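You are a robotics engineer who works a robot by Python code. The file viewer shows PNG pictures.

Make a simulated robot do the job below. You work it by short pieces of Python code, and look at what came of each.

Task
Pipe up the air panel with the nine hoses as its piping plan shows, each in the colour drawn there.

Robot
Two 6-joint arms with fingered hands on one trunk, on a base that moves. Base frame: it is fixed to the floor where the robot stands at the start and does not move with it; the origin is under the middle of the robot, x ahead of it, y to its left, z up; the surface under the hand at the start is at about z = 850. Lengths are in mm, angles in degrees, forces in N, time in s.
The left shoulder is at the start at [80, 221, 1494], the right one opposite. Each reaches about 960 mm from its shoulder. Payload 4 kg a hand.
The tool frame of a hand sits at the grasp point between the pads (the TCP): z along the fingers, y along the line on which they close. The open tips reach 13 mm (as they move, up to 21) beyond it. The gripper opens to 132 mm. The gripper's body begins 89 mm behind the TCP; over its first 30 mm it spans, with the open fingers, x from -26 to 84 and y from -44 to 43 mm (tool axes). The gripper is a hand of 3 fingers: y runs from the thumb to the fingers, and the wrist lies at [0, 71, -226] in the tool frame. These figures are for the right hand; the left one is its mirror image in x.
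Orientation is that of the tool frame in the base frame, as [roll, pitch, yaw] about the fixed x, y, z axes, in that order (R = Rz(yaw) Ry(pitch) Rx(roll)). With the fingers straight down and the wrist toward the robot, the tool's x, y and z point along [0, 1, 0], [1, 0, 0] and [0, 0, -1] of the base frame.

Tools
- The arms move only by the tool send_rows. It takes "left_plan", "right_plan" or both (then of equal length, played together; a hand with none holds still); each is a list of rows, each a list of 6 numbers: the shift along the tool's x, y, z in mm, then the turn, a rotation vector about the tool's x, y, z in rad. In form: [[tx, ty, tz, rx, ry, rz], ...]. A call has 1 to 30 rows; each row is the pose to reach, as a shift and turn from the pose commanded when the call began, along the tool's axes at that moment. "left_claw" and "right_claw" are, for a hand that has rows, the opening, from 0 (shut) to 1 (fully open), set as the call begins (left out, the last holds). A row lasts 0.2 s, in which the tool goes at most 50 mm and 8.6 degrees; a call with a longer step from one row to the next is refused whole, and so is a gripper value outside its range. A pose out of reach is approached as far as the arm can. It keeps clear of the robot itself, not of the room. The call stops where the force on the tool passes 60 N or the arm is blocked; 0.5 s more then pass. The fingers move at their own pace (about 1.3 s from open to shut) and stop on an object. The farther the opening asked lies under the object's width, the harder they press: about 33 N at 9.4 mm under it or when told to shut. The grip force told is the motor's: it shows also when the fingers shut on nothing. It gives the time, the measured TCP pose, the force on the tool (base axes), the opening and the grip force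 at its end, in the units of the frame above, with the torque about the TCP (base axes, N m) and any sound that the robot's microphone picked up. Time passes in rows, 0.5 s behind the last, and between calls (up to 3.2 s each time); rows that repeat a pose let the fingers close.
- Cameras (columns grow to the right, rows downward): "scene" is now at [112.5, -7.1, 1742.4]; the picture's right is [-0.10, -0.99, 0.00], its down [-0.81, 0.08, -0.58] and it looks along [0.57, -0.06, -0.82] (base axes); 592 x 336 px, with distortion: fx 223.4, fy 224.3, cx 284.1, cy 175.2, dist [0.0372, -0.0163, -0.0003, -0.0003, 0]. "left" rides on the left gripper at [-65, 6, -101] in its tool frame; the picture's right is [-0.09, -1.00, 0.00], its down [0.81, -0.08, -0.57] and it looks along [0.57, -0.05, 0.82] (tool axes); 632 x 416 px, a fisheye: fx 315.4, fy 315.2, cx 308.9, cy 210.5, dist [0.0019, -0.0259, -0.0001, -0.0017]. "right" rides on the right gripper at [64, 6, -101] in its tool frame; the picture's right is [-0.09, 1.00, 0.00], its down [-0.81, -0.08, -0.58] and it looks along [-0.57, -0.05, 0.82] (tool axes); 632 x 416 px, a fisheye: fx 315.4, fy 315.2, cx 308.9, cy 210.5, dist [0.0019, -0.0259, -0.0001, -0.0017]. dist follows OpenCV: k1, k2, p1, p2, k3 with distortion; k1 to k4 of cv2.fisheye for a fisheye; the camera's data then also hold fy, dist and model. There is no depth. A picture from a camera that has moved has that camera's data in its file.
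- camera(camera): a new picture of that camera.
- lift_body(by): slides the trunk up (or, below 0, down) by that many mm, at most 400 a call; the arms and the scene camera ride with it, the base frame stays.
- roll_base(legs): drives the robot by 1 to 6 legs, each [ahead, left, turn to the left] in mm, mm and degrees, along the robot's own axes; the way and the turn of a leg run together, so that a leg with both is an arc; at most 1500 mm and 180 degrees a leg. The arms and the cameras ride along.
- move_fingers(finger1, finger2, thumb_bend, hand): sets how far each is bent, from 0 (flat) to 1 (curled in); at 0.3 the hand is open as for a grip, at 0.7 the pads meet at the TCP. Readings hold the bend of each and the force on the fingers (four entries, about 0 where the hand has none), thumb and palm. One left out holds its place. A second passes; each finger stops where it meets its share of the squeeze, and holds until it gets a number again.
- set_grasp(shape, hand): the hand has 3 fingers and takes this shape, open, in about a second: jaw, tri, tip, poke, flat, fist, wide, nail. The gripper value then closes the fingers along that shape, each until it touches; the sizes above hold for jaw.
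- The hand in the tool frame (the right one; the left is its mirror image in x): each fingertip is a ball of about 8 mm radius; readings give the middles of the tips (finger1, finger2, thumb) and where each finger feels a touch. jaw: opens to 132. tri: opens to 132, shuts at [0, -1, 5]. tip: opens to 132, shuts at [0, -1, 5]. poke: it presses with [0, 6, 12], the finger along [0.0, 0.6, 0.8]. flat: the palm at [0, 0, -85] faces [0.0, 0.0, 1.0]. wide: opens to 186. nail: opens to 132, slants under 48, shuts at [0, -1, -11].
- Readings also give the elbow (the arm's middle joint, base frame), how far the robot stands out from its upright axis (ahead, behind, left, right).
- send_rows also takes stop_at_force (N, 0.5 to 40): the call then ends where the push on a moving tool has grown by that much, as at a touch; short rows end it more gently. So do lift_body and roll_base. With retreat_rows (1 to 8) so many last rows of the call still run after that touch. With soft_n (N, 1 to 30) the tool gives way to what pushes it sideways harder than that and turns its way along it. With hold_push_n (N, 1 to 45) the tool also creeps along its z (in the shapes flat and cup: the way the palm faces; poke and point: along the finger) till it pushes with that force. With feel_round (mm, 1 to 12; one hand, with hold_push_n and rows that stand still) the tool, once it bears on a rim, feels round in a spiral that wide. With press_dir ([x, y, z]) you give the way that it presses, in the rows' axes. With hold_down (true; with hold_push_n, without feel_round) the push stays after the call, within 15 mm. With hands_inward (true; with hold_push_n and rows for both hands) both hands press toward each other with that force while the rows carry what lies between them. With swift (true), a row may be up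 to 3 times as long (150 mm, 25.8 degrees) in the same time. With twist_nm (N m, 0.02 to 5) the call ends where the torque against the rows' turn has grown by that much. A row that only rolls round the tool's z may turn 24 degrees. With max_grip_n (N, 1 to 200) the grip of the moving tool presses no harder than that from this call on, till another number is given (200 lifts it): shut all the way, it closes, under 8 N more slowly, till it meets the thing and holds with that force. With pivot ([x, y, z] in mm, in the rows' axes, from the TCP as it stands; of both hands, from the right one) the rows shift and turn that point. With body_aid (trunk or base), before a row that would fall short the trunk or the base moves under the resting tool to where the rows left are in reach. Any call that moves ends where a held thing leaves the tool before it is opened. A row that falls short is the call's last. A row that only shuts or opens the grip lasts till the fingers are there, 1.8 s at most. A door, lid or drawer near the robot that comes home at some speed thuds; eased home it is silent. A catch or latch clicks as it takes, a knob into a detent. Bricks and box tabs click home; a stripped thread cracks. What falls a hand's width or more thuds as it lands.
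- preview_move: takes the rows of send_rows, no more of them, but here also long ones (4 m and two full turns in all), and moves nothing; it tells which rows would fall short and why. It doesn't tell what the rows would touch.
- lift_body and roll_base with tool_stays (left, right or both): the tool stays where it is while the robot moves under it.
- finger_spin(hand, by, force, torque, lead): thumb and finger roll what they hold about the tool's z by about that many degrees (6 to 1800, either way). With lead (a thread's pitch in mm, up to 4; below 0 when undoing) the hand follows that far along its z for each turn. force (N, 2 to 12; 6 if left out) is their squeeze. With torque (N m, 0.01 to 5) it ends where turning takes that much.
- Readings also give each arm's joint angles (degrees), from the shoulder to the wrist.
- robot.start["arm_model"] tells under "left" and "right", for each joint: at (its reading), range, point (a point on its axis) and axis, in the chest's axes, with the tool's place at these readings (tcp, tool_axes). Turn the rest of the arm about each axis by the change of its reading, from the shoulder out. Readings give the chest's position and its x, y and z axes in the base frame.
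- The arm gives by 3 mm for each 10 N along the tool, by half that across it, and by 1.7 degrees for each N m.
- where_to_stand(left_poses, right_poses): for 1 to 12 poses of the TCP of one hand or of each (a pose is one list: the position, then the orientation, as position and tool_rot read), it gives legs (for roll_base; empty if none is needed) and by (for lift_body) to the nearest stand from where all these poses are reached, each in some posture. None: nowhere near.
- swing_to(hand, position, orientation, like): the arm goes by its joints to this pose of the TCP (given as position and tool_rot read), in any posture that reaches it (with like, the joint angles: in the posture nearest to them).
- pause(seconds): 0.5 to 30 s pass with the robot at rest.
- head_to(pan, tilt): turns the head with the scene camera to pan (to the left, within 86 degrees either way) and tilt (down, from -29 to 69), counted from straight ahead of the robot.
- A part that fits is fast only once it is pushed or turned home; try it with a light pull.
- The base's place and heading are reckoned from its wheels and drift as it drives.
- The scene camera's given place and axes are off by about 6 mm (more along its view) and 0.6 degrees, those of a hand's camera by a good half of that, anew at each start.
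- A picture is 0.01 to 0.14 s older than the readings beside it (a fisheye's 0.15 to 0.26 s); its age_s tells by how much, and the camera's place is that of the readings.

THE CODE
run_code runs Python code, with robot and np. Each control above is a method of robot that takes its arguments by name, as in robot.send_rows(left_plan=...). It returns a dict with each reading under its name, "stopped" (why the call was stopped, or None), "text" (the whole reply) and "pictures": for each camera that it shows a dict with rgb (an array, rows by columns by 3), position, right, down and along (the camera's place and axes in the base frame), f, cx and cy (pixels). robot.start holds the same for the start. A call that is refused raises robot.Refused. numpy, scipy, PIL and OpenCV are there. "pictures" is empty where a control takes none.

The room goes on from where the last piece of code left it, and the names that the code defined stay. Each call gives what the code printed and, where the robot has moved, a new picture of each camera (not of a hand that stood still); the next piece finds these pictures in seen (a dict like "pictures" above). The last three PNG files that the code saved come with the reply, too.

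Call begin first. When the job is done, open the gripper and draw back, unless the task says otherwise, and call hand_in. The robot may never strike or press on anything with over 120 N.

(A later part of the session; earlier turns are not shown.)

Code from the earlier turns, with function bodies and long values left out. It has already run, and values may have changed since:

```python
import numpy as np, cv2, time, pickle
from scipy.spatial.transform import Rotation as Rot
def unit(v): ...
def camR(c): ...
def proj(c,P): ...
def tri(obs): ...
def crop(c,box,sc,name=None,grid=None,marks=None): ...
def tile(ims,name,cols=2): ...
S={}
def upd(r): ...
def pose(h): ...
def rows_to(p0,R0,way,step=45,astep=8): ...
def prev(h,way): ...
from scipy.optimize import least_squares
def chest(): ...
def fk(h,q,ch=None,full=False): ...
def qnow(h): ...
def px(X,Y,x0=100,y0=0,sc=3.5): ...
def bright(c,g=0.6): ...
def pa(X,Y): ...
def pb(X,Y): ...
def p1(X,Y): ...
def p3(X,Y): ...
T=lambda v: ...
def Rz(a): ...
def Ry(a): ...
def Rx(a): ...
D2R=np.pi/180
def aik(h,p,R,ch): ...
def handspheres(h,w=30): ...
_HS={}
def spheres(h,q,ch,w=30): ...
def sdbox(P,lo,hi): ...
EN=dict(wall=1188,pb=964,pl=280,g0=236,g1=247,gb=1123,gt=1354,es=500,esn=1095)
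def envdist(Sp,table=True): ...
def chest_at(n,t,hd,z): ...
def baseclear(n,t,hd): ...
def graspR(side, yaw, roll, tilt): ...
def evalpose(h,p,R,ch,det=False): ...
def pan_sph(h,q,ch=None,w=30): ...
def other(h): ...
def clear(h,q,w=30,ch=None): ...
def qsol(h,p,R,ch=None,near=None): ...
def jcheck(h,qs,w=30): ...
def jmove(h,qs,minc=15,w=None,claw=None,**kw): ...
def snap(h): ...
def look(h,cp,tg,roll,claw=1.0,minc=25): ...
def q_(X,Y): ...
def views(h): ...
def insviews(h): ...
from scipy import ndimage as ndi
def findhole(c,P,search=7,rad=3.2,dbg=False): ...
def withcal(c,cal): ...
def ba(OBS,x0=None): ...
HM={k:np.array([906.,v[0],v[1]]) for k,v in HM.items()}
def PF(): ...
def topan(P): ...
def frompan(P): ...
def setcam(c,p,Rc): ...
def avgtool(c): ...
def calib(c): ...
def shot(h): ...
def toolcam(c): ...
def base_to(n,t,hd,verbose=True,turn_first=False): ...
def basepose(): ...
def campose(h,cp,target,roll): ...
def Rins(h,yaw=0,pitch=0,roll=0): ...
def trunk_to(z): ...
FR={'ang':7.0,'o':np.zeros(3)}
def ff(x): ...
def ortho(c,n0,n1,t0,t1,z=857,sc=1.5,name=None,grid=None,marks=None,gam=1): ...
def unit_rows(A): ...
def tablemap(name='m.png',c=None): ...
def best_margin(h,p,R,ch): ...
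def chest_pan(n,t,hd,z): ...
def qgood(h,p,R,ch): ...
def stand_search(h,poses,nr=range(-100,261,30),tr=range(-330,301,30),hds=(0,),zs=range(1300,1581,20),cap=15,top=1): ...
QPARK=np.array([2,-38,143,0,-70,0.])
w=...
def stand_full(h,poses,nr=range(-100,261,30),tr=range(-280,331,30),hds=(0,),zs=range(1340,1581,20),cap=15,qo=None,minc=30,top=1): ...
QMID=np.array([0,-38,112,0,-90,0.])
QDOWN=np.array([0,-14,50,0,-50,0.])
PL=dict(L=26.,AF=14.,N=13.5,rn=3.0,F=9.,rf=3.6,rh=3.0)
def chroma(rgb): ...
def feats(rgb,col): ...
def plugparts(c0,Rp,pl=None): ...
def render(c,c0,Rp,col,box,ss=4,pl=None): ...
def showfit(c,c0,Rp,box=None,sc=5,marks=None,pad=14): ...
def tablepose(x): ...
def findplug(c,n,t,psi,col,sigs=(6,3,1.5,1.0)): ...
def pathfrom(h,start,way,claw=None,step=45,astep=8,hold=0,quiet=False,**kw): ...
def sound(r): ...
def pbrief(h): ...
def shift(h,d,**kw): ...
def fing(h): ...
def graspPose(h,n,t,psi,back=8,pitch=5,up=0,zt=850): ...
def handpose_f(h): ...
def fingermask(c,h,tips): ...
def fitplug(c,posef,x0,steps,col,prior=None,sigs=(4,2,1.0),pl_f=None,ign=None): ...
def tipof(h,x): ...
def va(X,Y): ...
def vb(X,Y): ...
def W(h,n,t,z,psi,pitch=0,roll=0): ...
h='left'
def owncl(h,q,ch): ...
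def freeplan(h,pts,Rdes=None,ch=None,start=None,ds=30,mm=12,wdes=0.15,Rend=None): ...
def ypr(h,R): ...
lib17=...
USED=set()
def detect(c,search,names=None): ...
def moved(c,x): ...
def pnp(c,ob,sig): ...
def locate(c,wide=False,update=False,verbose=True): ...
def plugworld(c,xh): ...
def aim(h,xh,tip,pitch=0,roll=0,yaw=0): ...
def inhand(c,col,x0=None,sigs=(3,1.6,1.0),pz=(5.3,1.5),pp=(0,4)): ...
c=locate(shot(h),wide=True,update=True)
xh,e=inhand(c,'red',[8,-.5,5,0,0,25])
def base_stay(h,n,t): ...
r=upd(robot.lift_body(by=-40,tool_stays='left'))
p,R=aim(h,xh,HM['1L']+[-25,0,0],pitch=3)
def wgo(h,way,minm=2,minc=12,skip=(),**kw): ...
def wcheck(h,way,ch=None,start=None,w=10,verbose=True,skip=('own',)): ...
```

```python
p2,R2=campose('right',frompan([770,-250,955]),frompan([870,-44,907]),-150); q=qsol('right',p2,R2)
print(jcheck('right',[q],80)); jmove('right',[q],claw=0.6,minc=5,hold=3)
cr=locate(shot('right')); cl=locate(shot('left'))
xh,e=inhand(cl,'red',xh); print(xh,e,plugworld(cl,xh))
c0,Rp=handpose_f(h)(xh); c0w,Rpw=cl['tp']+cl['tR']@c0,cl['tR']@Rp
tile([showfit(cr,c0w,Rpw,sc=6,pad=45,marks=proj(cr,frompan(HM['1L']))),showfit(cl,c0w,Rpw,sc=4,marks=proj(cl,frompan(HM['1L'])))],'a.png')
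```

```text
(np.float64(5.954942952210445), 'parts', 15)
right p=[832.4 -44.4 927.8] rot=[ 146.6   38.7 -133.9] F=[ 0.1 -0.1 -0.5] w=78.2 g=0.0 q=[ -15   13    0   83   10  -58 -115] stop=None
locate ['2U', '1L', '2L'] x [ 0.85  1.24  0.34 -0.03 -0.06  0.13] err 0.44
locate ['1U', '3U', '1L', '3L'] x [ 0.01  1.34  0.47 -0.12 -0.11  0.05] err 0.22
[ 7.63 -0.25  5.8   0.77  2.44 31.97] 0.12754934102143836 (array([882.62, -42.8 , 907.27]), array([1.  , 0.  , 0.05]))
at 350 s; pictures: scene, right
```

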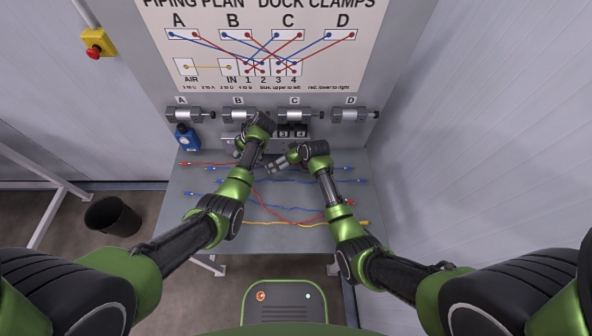

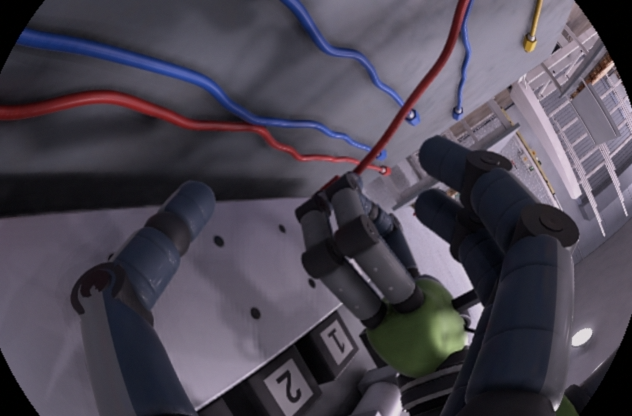

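View /workdir/runs/start0/a.png

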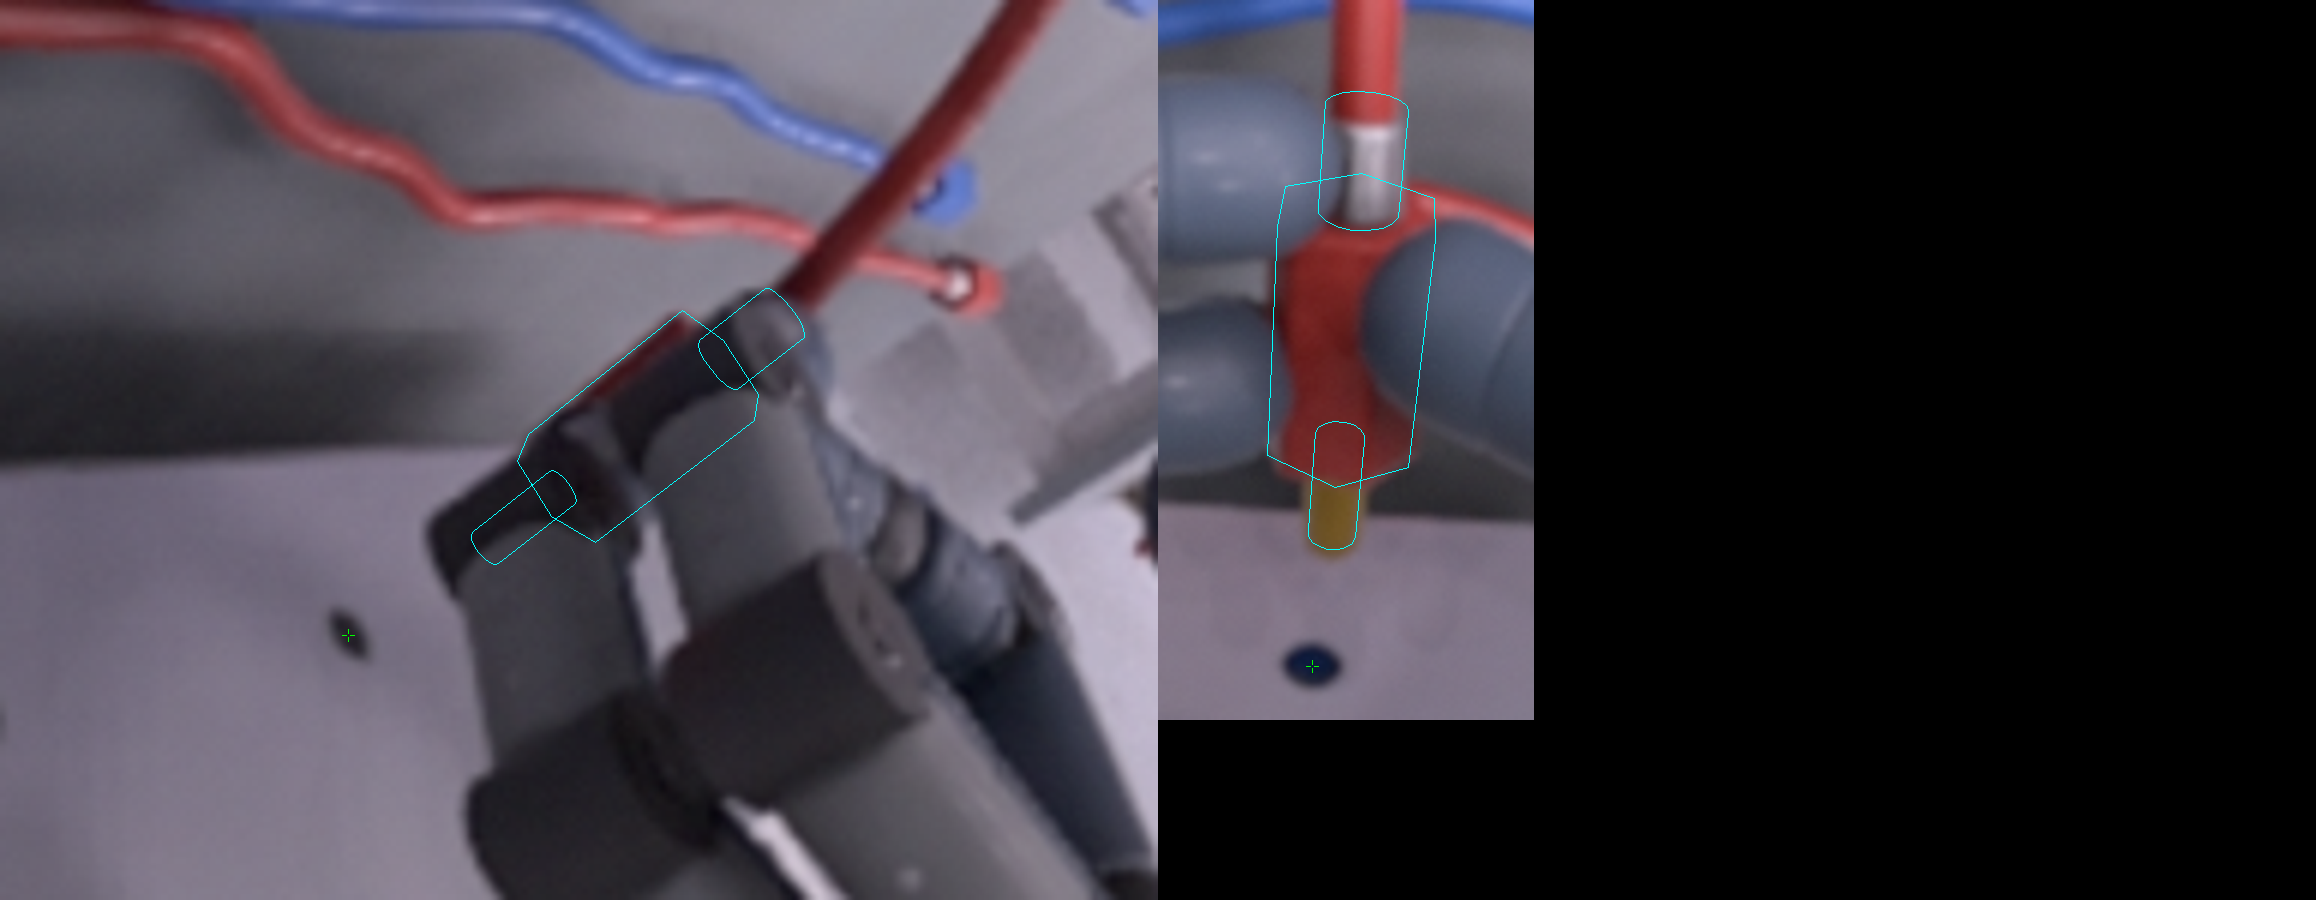

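```python
def align(h,port,col,gap,pitch=3,roll=0,n=2,tol=0.35,show=None,dz=0):
    global xh
    for i in range(n+1):
        c=shot(h); c2=locate(c,verbose=False); c=c2 or c
        xh,e=inhand(c,col,xh); tip,ax=plugworld(c,xh); err=tip-HM[port]-[-gap,0,dz]
        print(f"  align {port}: err={err} axis yaw/pitch={np.degrees([ax[1],ax[2]])} xh={xh} e={e:.2f} holes={list(c.get('ob',[]))}")
        if i==n or (np.abs(err[1:]).max()<tol and abs(err[0])<1 and abs(np.degrees(ax[2])-pitch)<1.5 and abs(ax[1])<.025): break
        p,R=aim(h,xh,HM[port]+[-gap,0,dz],pitch,roll)
        pathfrom(h,(c['tp'],c['tR']),[(p,R)],step=8,astep=3,hold=3,quiet=True)
    c0,Rp=handpose_f(h)(xh)
    return c,showfit(c,c['tp']+c['tR']@c0,c['tR']@Rp,sc=4,marks=proj(c,frompan(HM[port])))
def status(h,port,col):
    global xh
    c=shot(h); c=locate(c,verbose=False) or c
    c0,Rp=handpose_f(h)(xh); tip,ax=plugworld(c,xh)
    print('  model tip-port',tip-HM[port],pbrief(h),S[h+'_wrist_torque'])
    return c,showfit(c,c['tp']+c['tR']@c0,c['tR']@Rp,sc=4,marks=proj(c,frompan(HM[port])))
c,im1=align(h,'1L','red',4,n=3)
r=shift(h,[10,0,0],step=1,stop_at_force=4)
c,im2=status(h,'1L','red')
tile([im1,im2],'a.png')
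```

```text
align 1L: err=[-19.41   1.     0.78] axis yaw/pitch=[-0.    2.63] xh=[ 7.6  -0.24  5.83  0.76  2.39 32.29] e=0.13 holes=['1U', '3U', '1L', '3L']
  align 1L: err=[-0.61  1.76 -0.9 ] axis yaw/pitch=[0.18 4.01] xh=[ 8.53 -0.31  4.85  0.85  3.3  30.15] e=0.11 holes=['1U', '3L']
  align 1L: err=[-0.92 -0.35  0.79] axis yaw/pitch=[0.29 3.21] xh=[ 8.64 -0.31  4.78  0.92  3.63 29.72] e=0.11 holes=['1U', '3U', '3L']
  align 1L: err=[-0.76 -0.34  0.67] axis yaw/pitch=[-0.27  3.12] xh=[ 8.64 -0.3   4.78  0.87  3.62 30.59] e=0.11 holes=['1U', '3U', '3L']
left pan=[865.4  -43.67 902.38] F=[ 0.06 -0.31 -0.8 ] w=5.7 g=16.0 stop=None 
  model tip-port [-5.7   0.64  1.41] left pan=[865.4  -43.67 902.38] F=[ 0.06 -0.31 -0.8 ] w=5.7 g=16.0 stop=None [0.0, 0.03, -0.02]
at 356 s; hardest press of base, trunk or arm so far: 69 N; pictures: scene, right, left, a.png
```

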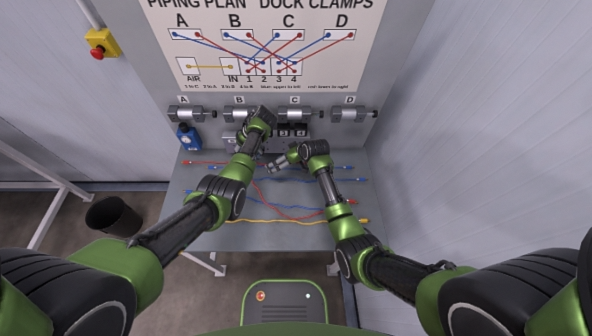

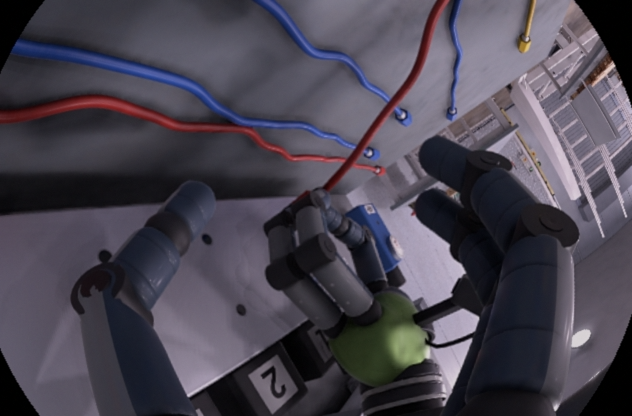

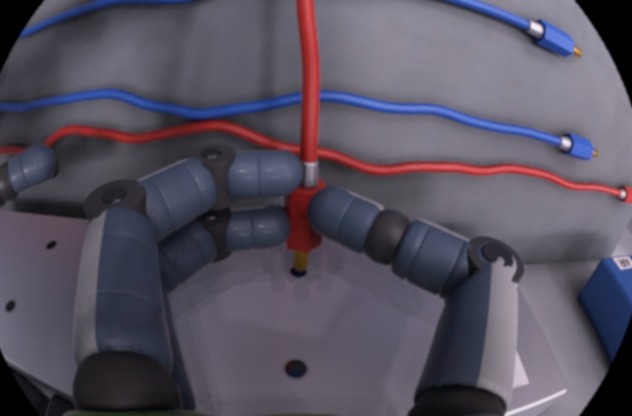

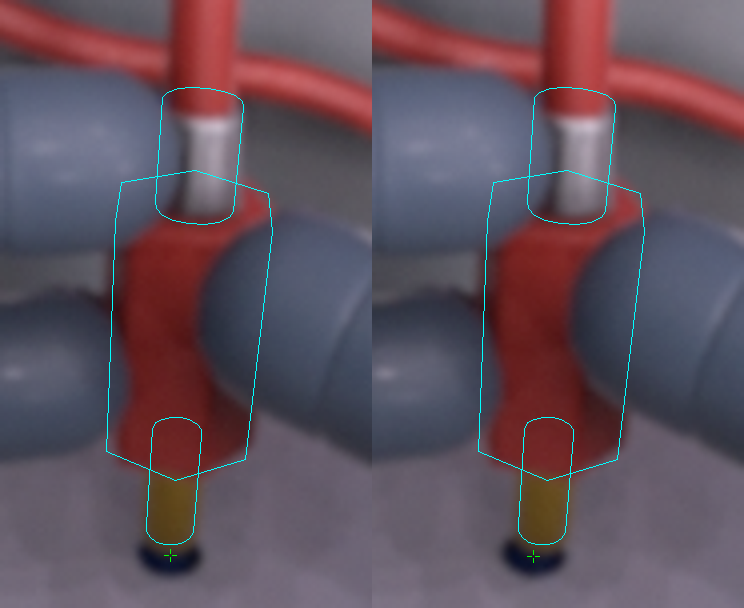

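```python
print(r['text'][-900:]); qb=qnow(h).copy(); chb=chest(); pb_,Rb_=pose(h)
r2=shift(h,[-30,0,0],step=10,hold=2)
Sp=pan_sph(h,qb,chb,10); Sp[:,:3]+=topan(pb_)-topan(fk(h,qb,chb)[0])
for i in range(20,len(Sp)): print(i,Sp[i],round(Sp[i,0]+Sp[i,3],1))
So=pan_sph('right',qnow('right'),chb,80); print(So[-12:])
print(basepose(),S['chest position'],S['stands out'])
```

```text
3, -44.4, 933.0]
right_tool_rot: [147.0, 39.0, -133.4]
right_ft_force: [-0.6, -0.7, 0.2]
right_wrist_torque: [-0.02, 0.02, 0.0]
right_grip_width: 78.2
right_grasp_force: 0.0
right_shape: jaw
right_bend: [0.46, 0.46, 0.46]
right_finger forces: [0.0, 0.0, 0.0, 0.1, 0.1, 0.1]
right_fingertips: [[11.9, 47.4, 4.7], [-11.9, 46.4, 4.7], [-0.1, -48.1, 3.6]]
right_joint angles: [-15.1, 14.0, 0.0, 81.7, 10.6, -58.0, -115.1]
right_elbow: [459.2, -317.4, 1108.6]
left joints allow a turn about the tool's z of: [90.0, -40.0]
the left wrist leant on something, up to 69 N
trunk travel left (down, up): [-714.0, 126.0]
robot x, y, heading: [237.6, -156.1, 6.4]
stands out: [695.0, 291.0, 309.0, 307.0]
chest position: [225.0, -154.2, 1463.8]
chest axes: [[0.9936, 0.1124, 0.0095], [-0.1124, 0.9937, -0.0008], [-0.0095, -0.0003, 1.0]]
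head pan, tilt: [0.1, 60.1]
hardest press of base, trunk or arm so far: 69 N
left pan=[850.33 -44.21 899.78] F=[-0.04  1.41 -0.4 ] w=5.7 g=15.9 stop=None 
20 [ 865.93  -61.16 1010.31   28.  ] 893.9
21 [ 866.63  -27.17 1010.46   28.  ] 894.6
22 [ 866.42  -44.24 1027.38   32.  ] 898.4
23 [ 798.15  -48.75 1007.91   18.  ] 816.2
24 [ 824.17  -49.3  1010.7    12.  ] 836.2
25 [ 866.03  -93.07 1101.36   33.  ] 899.0
26 [ 866.2   -76.91 1082.28   33.  ] 899.2
27 [ 866.38  -60.75 1063.2    33.  ] 899.4
28 [ 870.57 -100.58 1140.19   40.  ] 910.6
29 [ 865.73 -115.36 1127.62   40.  ] 905.7
30 [ 860.89 -130.15 1115.06   40.  ] 900.9
31 [ 827.14  -89.33 1143.68   32.  ] 859.1
32 [ 817.46 -118.91 1118.55   32.  ] 849.5
33 [ 793.34  -96.62 1133.45   33.  ] 826.3
34 [ 769.21  -90.38 1135.39   33.  ] 802.2
35 [ 745.08  -84.13 1137.33   33.  ] 778.1
36 [ 720.96  -77.88 1139.27   33.  ] 754.0
37 [ 696.83  -71.64 1141.21   33.  ] 729.8
38 [ 672.7   -65.39 1143.15   33.  ] 705.7
39 [ 648.57  -59.14 1145.1    46.  ] 694.6
40 [ 619.61  -51.65 1147.42   46.  ] 665.6
41 [ 590.66  -44.15 1149.75   46.  ] 636.7
42 [ 544.75   -6.52 1191.98   52.  ] 596.7
43 [ 532.2   -54.92 1191.84   52.  ] 584.2
44 [ 500.27  -20.92 1232.43   58.  ] 558.3
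45 [ 462.07  -11.12 1272.95   58.  ] 520.1
46 [ 423.87   -1.32 1313.47   58.  ] 481.9
47 [ 385.67    8.48 1353.99   58.  ] 443.7
48 [ 334.74   21.55 1408.01   58.  ] 392.7
49 [ 283.81   34.62 1462.04   85.  ] 368.8
[[ 543.75 -337.72 1090.62   33.  ]
 [ 519.79 -344.15 1087.52   46.  ]
 [ 491.03 -351.86 1083.8    46.  ]
 [ 462.28 -359.57 1080.08   46.  ]
 [ 396.58 -351.11 1110.53   52.  ]
 [ 409.49 -399.42 1110.73   52.  ]
 [ 384.37 -380.03 1163.79   58.  ]
 [ 365.71 -384.79 1216.96   58.  ]
 [ 347.06 -389.56 1270.12   58.  ]
 [ 328.4  -394.32 1323.29   58.  ]
 [ 303.52 -400.68 1394.17   58.  ]
 [ 278.64 -407.03 1465.06   85.  ]]
[ 218.16 -188.92   -0.39] [243.8, -154.0, 1464.5] [677.0, 290.0, 308.0, 309.0]
at 357 s; hardest press of base, trunk or arm so far: 71 N; pictures: scene, right, left
```

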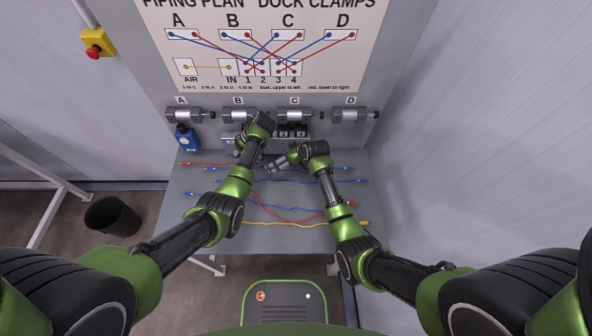

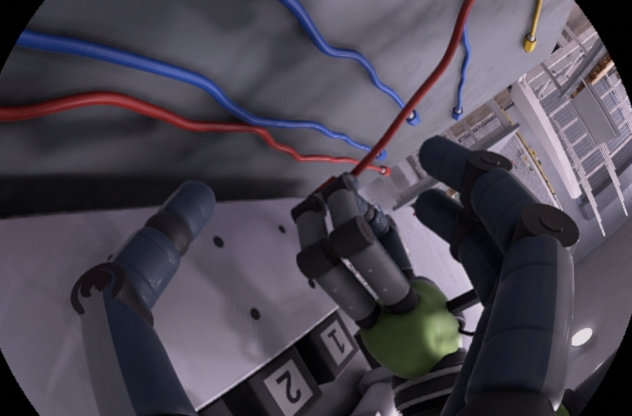

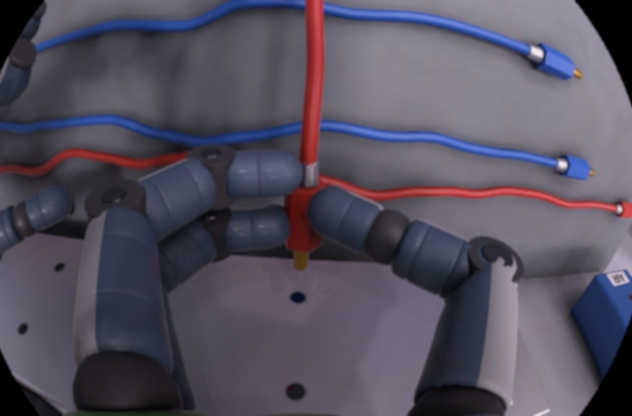

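```python
lib18 = r'''
def upd(r):
    for k,v in r.items():
        if k not in('pictures',): S[k]=v
    for h_ in('left','right'):
        if h_+'_touch' not in r: S[h_+'_touch']=None
    for l in r.get('text','').split('\n'):
        if ('leant' in l or 'bump' in l or 'struck' in l) and 'hardest' not in l:
            print('!!!',l); raise RuntimeError('contact: '+l)
        if any(w in l.lower() for w in('sound','click','thud','heard','crack')): print('  >>',l)
    return r
def handspheres(h,w=30):
    sg=1 if h=='right' else -1; o=w/2+8; L=[]; dz=-16 if S.get(h+'_shape')=='nail' else 0
    for x in(-12,12):
        L+=[(x,o,5+dz,8),(x,o+17,-3+dz*.6,9),(x,(o+17+50+w/10)/2,-19,9),(x,48+w/10-dz*.3,-35,10),(x,44-dz*.2,-52,11),(x,38,-68,11),(x,32,-84,12)]
    L+=[(0,-o,4+dz,8),(0,-o-12,-12+dz*.6,9),(0,-48-w/10+dz*.3,-33,10),(0,-44+dz*.2,-50,11),(0,-37,-67,11),(0,-30,-84,12)]
    L+=[(0,17,-110,29),(0,-17,-110,29),(0,0,-128,36),(sg*68,6,-105,18),(sg*42,6,-108,12)]
    for d,r_ in((30,43),(55,43),(85,42)): L.append((0,71-0.643*d,-226+0.766*d,r_))
    return np.array(L,float)
def spheres(h,q,ch,w=30):
    p,R,pts,axs=fk(h,q,ch,True); key=(h,w,S.get(h+'_shape'))
    if key not in _HS: _HS[key]=handspheres(h,w)
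    H=_HS[key]; L=[np.c_[p+H[:,:3]@R.T,H[:,3]]]
    Sd,E,F,W=pts[1],pts[2],pts[3],pts[4]; a6=axs[4]; a4=axs[2]; f=unit(W-F)
    l=[np.r_[W+a6*k,47] for k in(-18,0,18)]
    l+=[np.r_[W-f*45+a6*k,38] for k in(-16,16)]
    l+=[np.r_[W-f*d,42] for d in(75,100,125,150,175,200)]
    l+=[np.r_[W-f*d,52] for d in(225,255,285)]
    l+=[np.r_[E+a4*k,58] for k in(-25,25)]
    l+=[np.r_[E+(Sd-E)*k,62] for k in(.15,.3,.45,.6,.8)]+[np.r_[Sd,85]]
    return np.vstack(L+[np.array(l)])
def partsdist(P):
    B=[([906,-292,876],[952,78,984]),([912,-282,980],[952,-16,1030]),([906,178,875],[952,254,1012]),([896,194,955],[906,238,1000]),([912,198,1010],[952,234,1045])]
    for t in(176,-24,-224,-424):
        B+=[([906,t-63,1067],[952,t+63,1114]),([912,t-122,1073],[952,t-63,1108])]
    for k in USED: B.append(([866,HM[k][1]-8,HM[k][2]-8],[906,HM[k][1]+8,HM[k][2]+8]))
    return np.min([sdbox(P,lo,hi) for lo,hi in B],axis=0)
def envdist(Sp):
    P=Sp[:,:3]; e=EN; D={}
    D['wall']=e['wall']-P[:,0]
    D['panel']=sdbox(P,[e['pb']-14,-570,850],[e['pb'],e['pl'],1473])
    D['parts']=partsdist(P)
    nn=unit([e['gt']-850,e['gb']-e['pb']]); dh=(P[:,0]-e['gb'])*nn[0]+(P[:,2]-850)*nn[1]
    d2=np.maximum.reduce([dh,e['pb']-P[:,0],850-P[:,2],P[:,2]-e['gt']]); dt=np.abs(P[:,1]-(e['g0']+e['g1'])/2)-(e['g1']-e['g0'])/2
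    D['gusset']=np.hypot(np.maximum(d2,0),np.maximum(dt,0))+np.minimum(np.maximum(d2,dt),0)
    D['estop']=np.minimum(sdbox(P,[e['esn']+40,e['es']-42,1160],[1190,e['es']+42,1256]),sdbox(P,[e['esn'],e['es']-22,1184],[1150,e['es']+22,1228]))-10
    D['conduit']=sdbox(P,[1155,e['es']-20,1250],[1190,e['es']+20,2500])
    tb=sdbox(P,[482,-575,780],[1148,308,850]); tb[:20]+=25
    D['table']=tb
    D['legs']=np.minimum(sdbox(P,[490,-555,0],[560,-490,850]),sdbox(P,[490,225,0],[560,292,850]))
    return {k:(v-Sp[:,3]) for k,v in D.items()}
def armclear(h,q=None,ch=None,w=20):
    """least room of palm, wrist and arm (not the fingers)"""
    Sp=pan_sph(h,qnow(h) if q is None else q,ch,w); Sp[:,:3]+=[4,0,-2.5]; D=envdist(Sp)
    k=min(D,key=lambda k:D[k][20:].min()); return round(float(D[k][20:].min()),1),k,20+int(D[k][20:].argmin())
'''
open('lib18.py','w').write(lib18); _HS={}; exec(lib18)
print('at the contact',armclear('left',qb,chb))
for port in('1L','2L','4L','1U','2U','3U','4U','IN','AIR','CL'):
    out=[]
    for th in(0,8,12,16,20):
        R=Rins('right',0,th); p=frompan(HM[port]+[-22,0,0])-R@[0,0,4.7]; ch=chest_pan(220,HM[port][1]+240,0,1460 if port!='CL' else 1580); q,m=qgood('right',p-PF()@[4,0,-2.5],R,ch)
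        out.append(armclear('right',q,ch)[0] if q is not None else None)
    print(port,out)
shift('left',[-70,0,30],step=15)
jmove('right',[QPARK],minc=-8)
```

```text
at the contact (-3.8, 'parts', 26)
1L [-21.4, 2.9, 14.3, 25.5, 36.6]
2L [-21.4, 4.1, 15.3, 26.3, 37.1]
4L [-21.4, 2.9, 14.3, 25.5, 36.6]
1U [-19.3, 3.1, 13.3, 22.3, 31.1]
2U [-17.0, 4.3, 15.3, 25.2, 32.9]
3U [-19.3, 3.1, 13.3, 22.3, 31.1]
4U [-19.3, 3.1, 13.3, 22.3, 31.1]
IN [-18.7, 3.6, 13.7, 22.9, 32.1]
AIR [-20.2, 2.9, 13.7, 22.9, 32.1]
CL [17.8, 46.9, 57.3, 66.3, 75.1]
left pan=[779.25 -45.03 931.18] F=[-0.02  0.71  0.  ] w=5.7 g=15.8 stop=None 
right p=[ 681.7 -340.8 1069.7] rot=[105.1   0.   94.7] F=[-0.4  0.3  0.2] w=78.2 g=0.1 q=[  3 -38   0 143   1 -70  -2] stop=None
at 363 s; hardest press of base, trunk or arm so far: 71 N; pictures: scene, right, left
```

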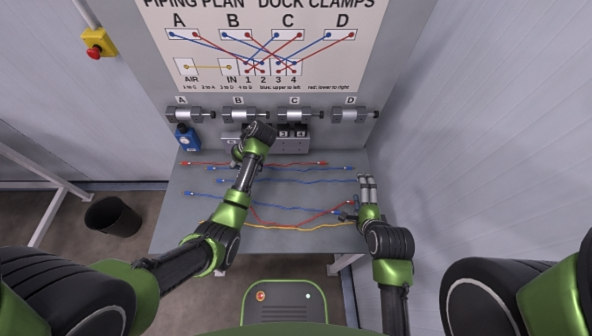

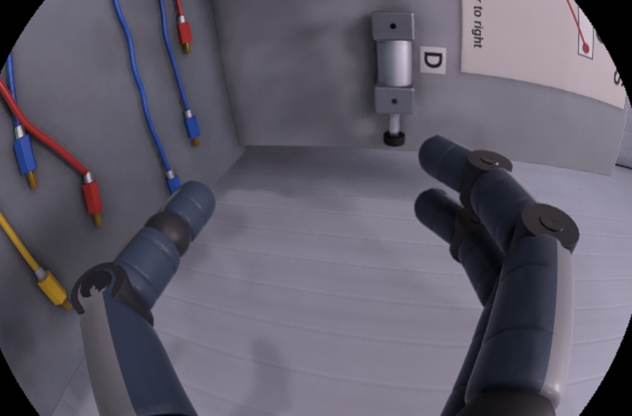

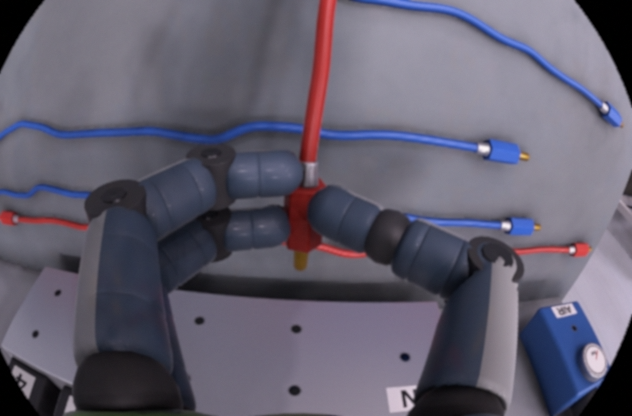

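```python
def airPose(h,c0,ax,phi,th=16,back=8.5,off=0.0):
    """plug centre c0, axis ax (panel frame); hand comes along azimuth phi"""
    sg=1 if h=='left' else -1; a=unit(ax); d=np.array([np.cos(phi*D2R),np.sin(phi*D2R),0]); d=unit(d-a*(d@a))
    z=d*np.cos(th*D2R)+a*np.sin(th*D2R); xf=a*np.cos(th*D2R)-d*np.sin(th*D2R); x=sg*xf
    R=PF()@np.array([x,np.cross(z,x),z]).T
    return frompan(np.array(c0)-back*a+off*d)-R@[0,0,4.7],R
def insPose(h,port,gap,th=16,roll=0):
    R=Rins(h,0,0,roll)@Ry((-th if h=='right' else th)*D2R) if False else PF()@Rx(roll*D2R)@PF().T@Rins(h,0,th)
    return frompan(HM[port]+[-gap-13-21.5,0,0])-R@[0,0,4.7],R
for bn in(150,190):
  ch=chest_pan(bn,-150,0,1586)
  for hang in((700,-130),(700,-200)):
    print(bn,hang,[(phi,np.round(qgood('right',*airPose('right',[*hang,980],[0,0,-1],phi),ch)[0]).tolist() if qgood('right',*airPose('right',[*hang,980],[0,0,-1],phi),ch)[0] is not None else None) for phi in(30,60,90,120)])
  for z in(1460,1500,1540,1586): print(z,[round(qgood('right',*insPose('right',k,-13),chest_pan(bn,-150,0,z))[1]) for k in('4L','1L','4U','IN')])
```

```text
150 (700, -130) [(30, [-12.0, -3.0, 72.0, 89.0, -57.0, -7.0]), (60, [-2.0, 14.0, 51.0, 75.0, -93.0, -16.0]), (90, None), (120, None)]
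150 (700, -200) [(30, [0.0, -4.0, 74.0, 85.0, -69.0, -8.0]), (60, [8.0, 15.0, 50.0, 71.0, -101.0, -19.0]), (90, None), (120, None)]
1460 [25, -59, 25, -59]
1500 [-59, -59, 27, -59]
1540 [-60, -60, 6, -60]
1586 [-60, -60, -60, -60]
190 (700, -130) [(30, [-14.0, -9.0, 78.0, 90.0, -55.0, -7.0]), (60, [-2.0, 7.0, 61.0, 75.0, -94.0, -14.0]), (90, None), (120, None)]
190 (700, -200) [(30, [0.0, -10.0, 79.0, 85.0, -69.0, -8.0]), (60, [8.0, 7.0, 60.0, 71.0, -103.0, -17.0]), (90, None), (120, None)]
1460 [25, -59, 19, -59]
1500 [31, -59, 24, -59]
1540 [16, -59, 30, -59]
1586 [-60, -60, 17, -60]
at 363 s; hardest press of base, trunk or arm so far: 71 N; pictures: none, as the robot has not moved
```

```python
jmove('right',[QMID,QDOWN],minc=10)
wgo(h,[W(h,740,-90,1000,-5,20)],step=20)
base_stay('left',170,-170); trunk_to(1586)
w=freeplan(h,[(700,-220,1280),(700,-330,1440),(700,-340,1540),(715,-160,1590)],Rins(h,-35,55))
wgo(h,w,step=15,astep=4,hold=3); print(ypr(h,pose(h)[1]))
jmove('right',[QMID,QPARK],minc=10)
upd(robot.head_to(pan=0,tilt=50))
p,R=airPose('right',[700,-150,980],[0,0,-1],30); q=qgood('right',p-70*R[:,2],R,chest())[0]; print(q,jcheck('right',[q],70))
```

```text
Traceback (most recent call last):
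  File "code72", line 2, in <module>
    jmove('right',[QMID,QDOWN],minc=10)
    ~~~~~^^^^^^^^^^^^^^^^^^^^^^^^^^^^^^
RuntimeError: clearance (np.float64(-6.637361680941581), 'table', 1)
at 363 s; hardest press of base, trunk or arm so far: 71 N; pictures: none, as the robot has not moved
```

```python
wgo(h,[W(h,750,-70,990,-5,20)],step=20)
base_stay('left',160,-170); trunk_to(1586)
w=freeplan(h,[(720,-200,1300),(720,-320,1440),(720,-330,1540),(715,-160,1590)],Rins(h,-35,55)); wcheck(h,w)
wgo(h,w,step=15,astep=4,hold=3); print(ypr(h,pose(h)[1]))
upd(robot.head_to(pan=0,tilt=50))
p,R=airPose('right',[700,-150,980],[0,0,-1],30); q=qgood('right',p-70*R[:,2],R,chest())[0]; print(q,jcheck('right',[q],70))
```

```text
left pan=[751.56 -69.07 989.98] F=[ 0.64 -0.58  0.4 ] w=5.7 g=16.1 stop=None 
base None [ 158.96 -166.57   -0.19]
margin (11.6, array([ 715., -160., 1590.]), array([ -38.,   44.,  135.,  -57., -103., -119.])) clear (91, 'arm', 43, array([ 720., -330., 1540.])) jump 3
left pan=[ 716.73 -158.22 1592.58] F=[-0.16 -0.48  0.1 ] w=5.6 g=16.3 stop=None 
[-48.  58.  24.]
[ -8.18 -14.99  86.59  85.93 -61.22  -4.06] (np.float64(139.95213343857995), 'arm', 28)
at 383 s; hardest press of base, trunk or arm so far: 71 N; pictures: scene, right, left
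```

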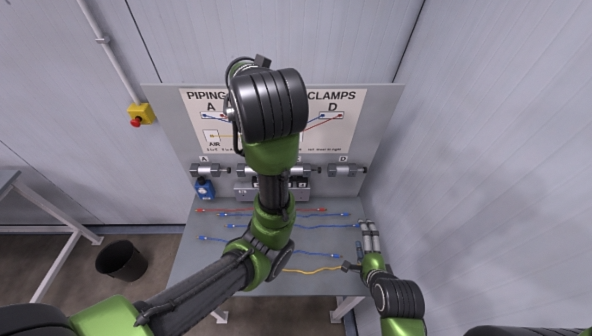

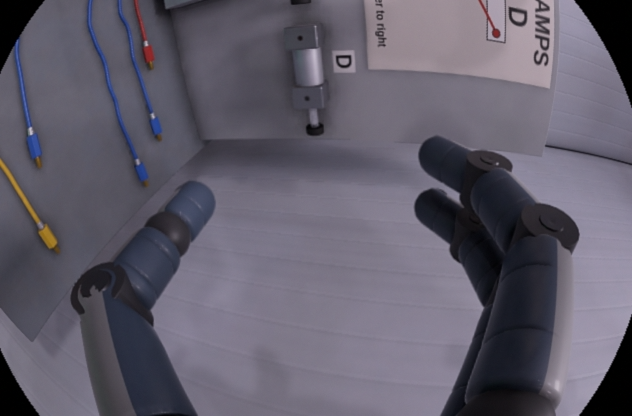

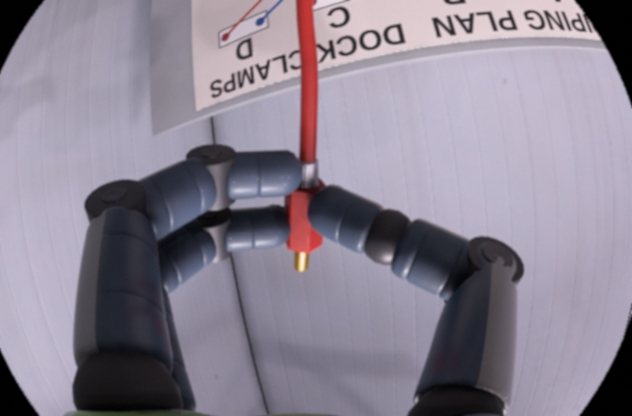

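```python
g='right'
p,R=airPose(g,[700,-140,1000],[0,0,-1],30); q=qgood(g,p-100*R[:,2],R,chest())[0]
jmove(g,[q],claw=0.5,hold=3); ca=shot(g)
p1_,R1=pose(g); pathfrom(g,(p1_,R1),[(p1_-60*R1[:,1],R1)],step=20,hold=3); cb=shot(g)
tile([crop(ca,(0,0,632,416),1.5,grid=50),crop(cb,(0,0,632,416),1.5,grid=50)],'a.png')
```

```text
right p=[ 633.4 -108.4 1035.8] rot=[-179.9  -74.4   36.9] F=[0.3 0.9 0.2] w=64.9 g=0.0 q=[ -8 -20   0  96  84 -61   0] stop=None
right pan=[ 585.53 -135.17 1036.48] F=[ 0.15 -0.42  0.4 ] w=64.9 g=0.0 stop=None
at 390 s; hardest press of base, trunk or arm so far: 71 N; pictures: scene, right, a.png
```

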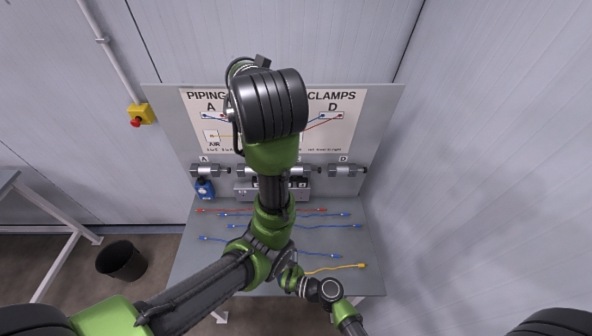

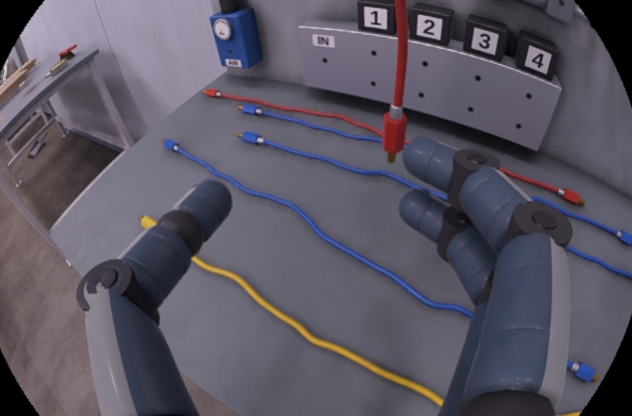

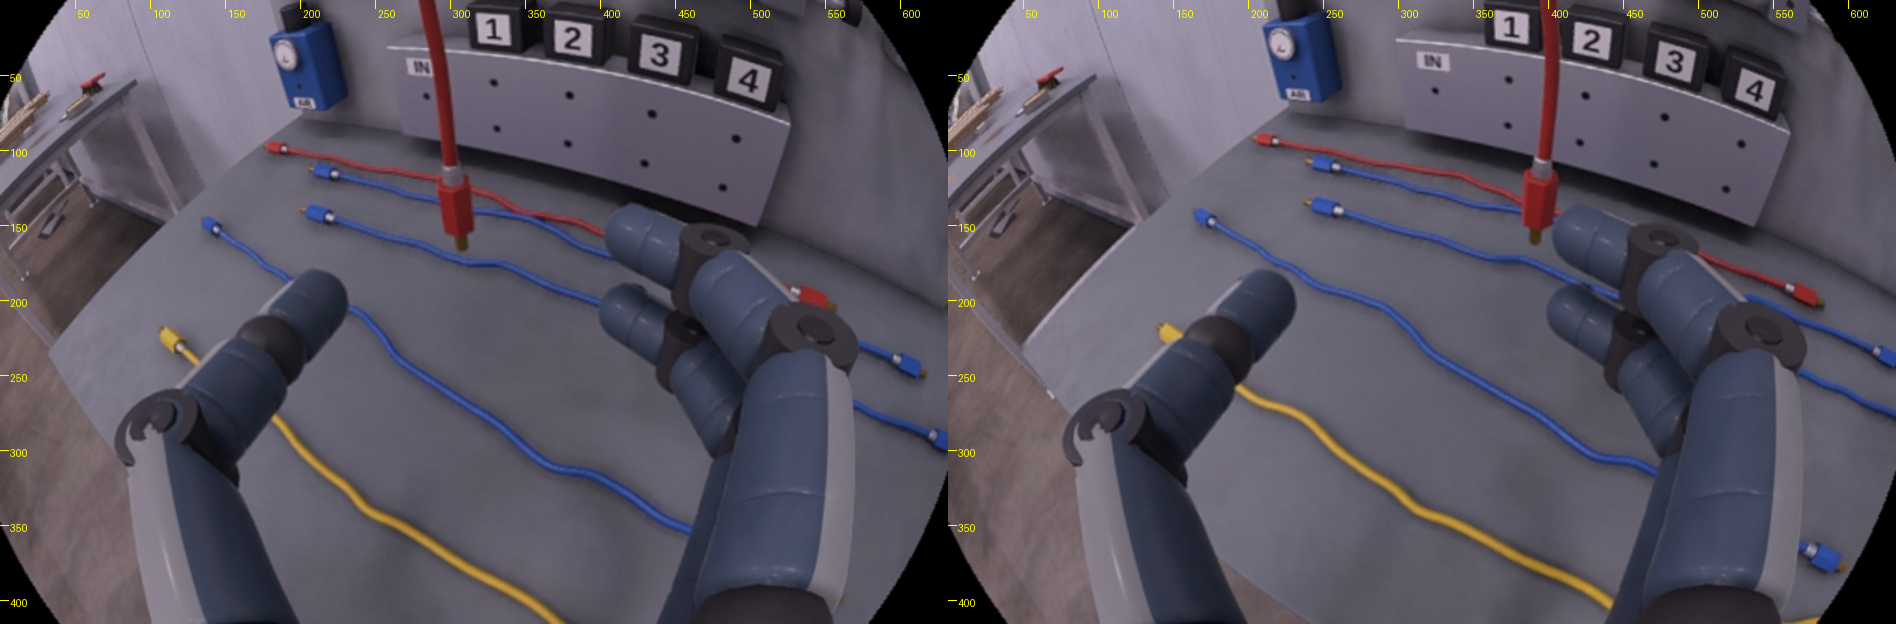

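```python
lib19 = r'''
def fitmulti(cs,posef,x0,steps,col,prior=None,sigs=(4,2,1.0),igns=None):
    Fs=[feats(c['rgb'],col) for c in cs]; x=np.array(x0,float); steps=np.array(steps,float)
    for sg in sigs:
        c0,Rp=posef(x); VV=[]
        for i,(c,F) in enumerate(zip(cs,Fs)):
            uv=np.vstack([proj(c,P) for _,P in plugparts(c0,Rp)]); m=int(6+3*sg)
            box=[max(0,int(uv[:,0].min())-m),max(0,int(uv[:,1].min())-m),min(632,int(uv[:,0].max())+m),min(416,int(uv[:,1].max())+m)]
            r0=render(c,c0,Rp,col,box); msk=ndi.distance_transform_edt(r0.sum(2)<.3)<(2+2.2*sg)
            vv,uu=np.mgrid[box[1]:box[3],box[0]:box[2]]
            e=proj(c,[c0-Rp[:,0]*(PL['L']/2+PL['F']+1.0),c0]); d=unit(e[1]-e[0]); msk&=((uu-e[0,0])*d[0]+(vv-e[0,1])*d[1])>0
            keep=np.ones(msk.shape+(1,),np.float32)
            if igns is not None and igns[i] is not None: keep[igns[i][box[1]:box[3],box[0]:box[2]]]=0; msk&=keep[...,0]>0
            VV.append((c,box,F[box[1]:box[3],box[0]:box[2]],msk,keep))
        sb=max(sg**2-1.0,0.01)**.5; npx=2*sum(v[3].sum() for v in VV)
        def f(x):
            c0,Rp=posef(x); out=[]
            for c,box,Fb,msk,keep in VV:
                r=cv2.GaussianBlur(render(c,c0,Rp,col,box)[...,:2].copy(),(0,0),1.0)
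                out.append((cv2.GaussianBlur((r-Fb)*keep,(0,0),sb)*[1,1.3])[msk].ravel()/sg**.5)
            if prior: out.append(prior(x))
            return np.concatenate(out)
        for it in range(7):
            r=f(x); J=np.array([(f(x+steps[i]*np.eye(len(x))[i])-f(x-steps[i]*np.eye(len(x))[i]))/2 for i in range(len(x))]).T
            w=np.ones(len(r)); w[:npx]=1/(1+(r[:npx]*sg**.5/0.35)**2)
            dx=-np.linalg.solve(J.T@(J*w[:,None])+1e-4*np.eye(len(x)),J.T@(r*w)); dx=np.clip(dx,-8,8); x=x+dx*steps
            if np.abs(dx).max()<0.05: break
    return x,float(np.sqrt((f(x)[:npx]**2).mean()))
def hangpose(x): return frompan(x[:3]),PF()@Rx(x[3]*D2R)@Ry((90+x[4])*D2R)@Rx(x[5]*D2R)
def blob(c,col,P,rad=90):
    F=feats(c['rgb'],col); m=F[...,1 if col=='yellow' else 0]>.55; dt=ndi.distance_transform_edt(m)
    uv=proj(c,frompan(P))[0]; vv,uu=np.mgrid[:416,:632]; dt=cv2.GaussianBlur(dt.astype(np.float32),(0,0),2.5)*(np.hypot(uu-uv[0],vv-uv[1])<rad)
    j,i=np.unravel_index(dt.argmax(),dt.shape); return np.array([i,j],float)
def findhang(cs,col,P=None,x0=None):
    if x0 is None:
        Pc,e=tri([(c,blob(c,col,P)) for c in cs]); x0=np.r_[topan(Pc)+[0,0,-2],0,0,0]
    pr=lambda x: np.array([x[3]/10,x[4]/10])
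    best=None
    for r0 in(0,30):
        x,e=fitmulti(cs,hangpose,np.r_[x0[:5],x0[5]+r0],[.4,.4,.4,1.5,1.5,4],col,prior=pr,igns=[c.get('fm') for c in cs])
        if best is None or e<best[1]: best=(x,e)
    return best
def shot(h):
    c=calib(snap(h)); c['fm']=fingermask(c,h,S[h+'_fingertips']); return c
'''
open('lib19.py','w').write(lib19); exec(lib19)
xg,e=findhang([ca,cb],'red',[700,-140,1000]); print(xg,e)
tile([showfit(c,*hangpose(xg)) for c in(ca,cb)],'a.png')
for i in range(4):
    upd(robot.pause(seconds=0.5)); c=shot(g); m=feats(c['rgb'],'red')[140:175,380:405,1]; print(np.array(ndi.center_of_mass(m)))
```

```text
[ 692.03 -134.45  994.64    1.24   -1.9    -1.87] 0.1216289371681837
[17.19 13.31]
[17.41 13.19]
[17.07 13.61]
[16.98 13.49]
at 392 s; hardest press of base, trunk or arm so far: 71 N; pictures: scene, a.png
```

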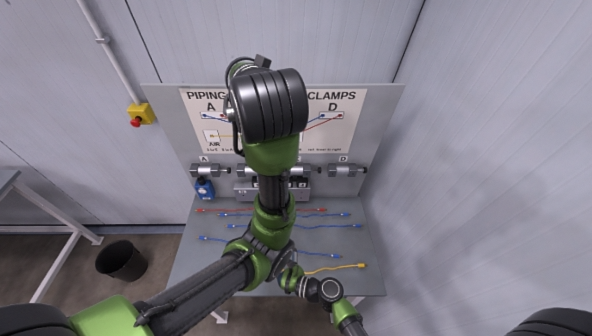

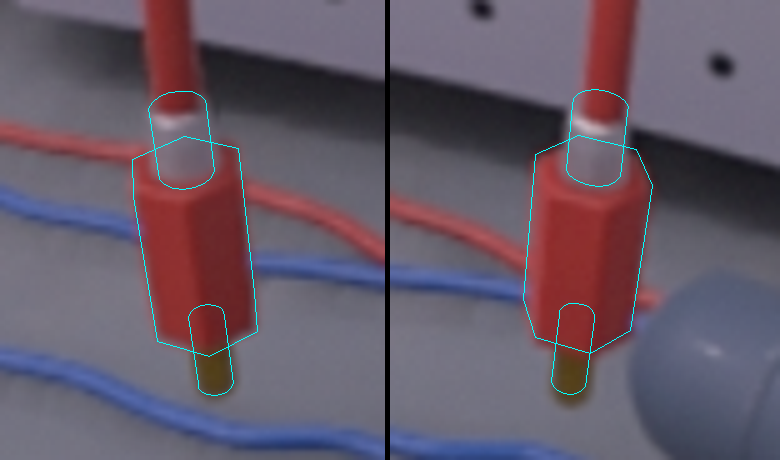

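```python
def hang_grasp(g,xg,phi0,th=16,back=8.5,off=0.0):
    c0,Rp=hangpose(xg); Rp=PF().T@Rp; az=np.degrees(np.arctan2(Rp[1,1],Rp[0,1]))  # a corner points this way
    phi=az+60*np.round((phi0-az)/60)
    return airPose(g,xg[:3],Rp[:,0],phi,th,back,off),phi
(p,R),phi=hang_grasp(g,xg,30); print(phi)
c=shot(g); pathfrom(g,(c['tp'],c['tR']),[(p-45*R[:,2],R),(p-20*R[:,2],R)],claw=0.27,step=15,hold=3)
cc=shot(g); xg,e=findhang([ca,cb,cc],'red',x0=xg); print(xg,e)
(p,R),phi=hang_grasp(g,xg,30)
pathfrom(g,(cc['tp'],cc['tR']),[(p,R)],step=8,hold=3)
cd=shot(g); x2,e=fitmulti([cd],hangpose,xg,[.4,.4,.4,1.5,1.5,4],'red',prior=lambda x:(x-xg)/[1,1,1,2,2,10],sigs=(2,1),igns=[cd['fm']]); print(x2,e,cd['tR'].T@(frompan(x2[:3])-cd['tp']))
im0=showfit(cd,*hangpose(x2),sc=4)
upd(robot.send_rows(right_plan=[[0]*6]*8,right_claw=0.0,max_grip_n=6)); print(pbrief(g),fing(g))
def inhand2(c,col,x0,sigs=(3,1.6,1.0),sd=(3,2,1.5,5,4,30)):
    h=c['h']; x0=np.array(x0,float); pr=lambda x:(x-x0)/np.array(sd)*1.5
    return fitmulti([toolcam(c)],handpose_f(h),x0,[.3,.3,.5,1,1.5,4],col,prior=pr,sigs=sigs,igns=[c['fm']])
X16=np.array([8.5*np.cos(16*D2R),0,-4.7-8.5*np.sin(16*D2R),0,-16,30.])
c=shot(g); xr,e=inhand2(c,'red',X16); print(X16,xr,e)
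tile([im0,showfit(toolcam(c),*handpose_f(g)(xr),sc=4)],'a.png')
```

```text
31.868471628428026
right pan=[ 670.64 -150.29 1009.18] F=[ 0.12  0.19 -1.  ] w=36.6 g=0.1 stop=None 
[ 693.7  -134.51  991.92    1.24   -0.99   -8.54] 0.17907331473275007
right pan=[ 691.88 -135.77 1002.78] F=[-0.46  0.36 -0.6 ] w=36.6 g=0.0 stop=None 
[ 694.18 -134.99  992.14    0.63   -0.13   -4.98] 0.10401599672230052 [-10.05   1.11   4.82]
right pan=[ 692.19 -135.7  1002.88] F=[-0.03 -0.3   0.  ] w=8.7 g=4.4 stop=None tips=[[12.6, 6.7, 5.0], [-11.8, 14.4, 5.2], [-0.6, -13.2, 4.5]] ff=[1.0, 1.7, 0.0, 0.0, 2.7, 0.0] touch=[[7.6, 2.9, -0.1], [-11.0, 7.6, 6.1], [-1.2, -5.9, 2.0]]
[  8.17   0.    -7.04   0.   -16.    30.  ] [ 12.13   0.59  -6.49  -1.97 -23.01  36.76] 0.1265061072343218
at 398 s; hardest press of base, trunk or arm so far: 71 N; pictures: scene, right, a.png
```

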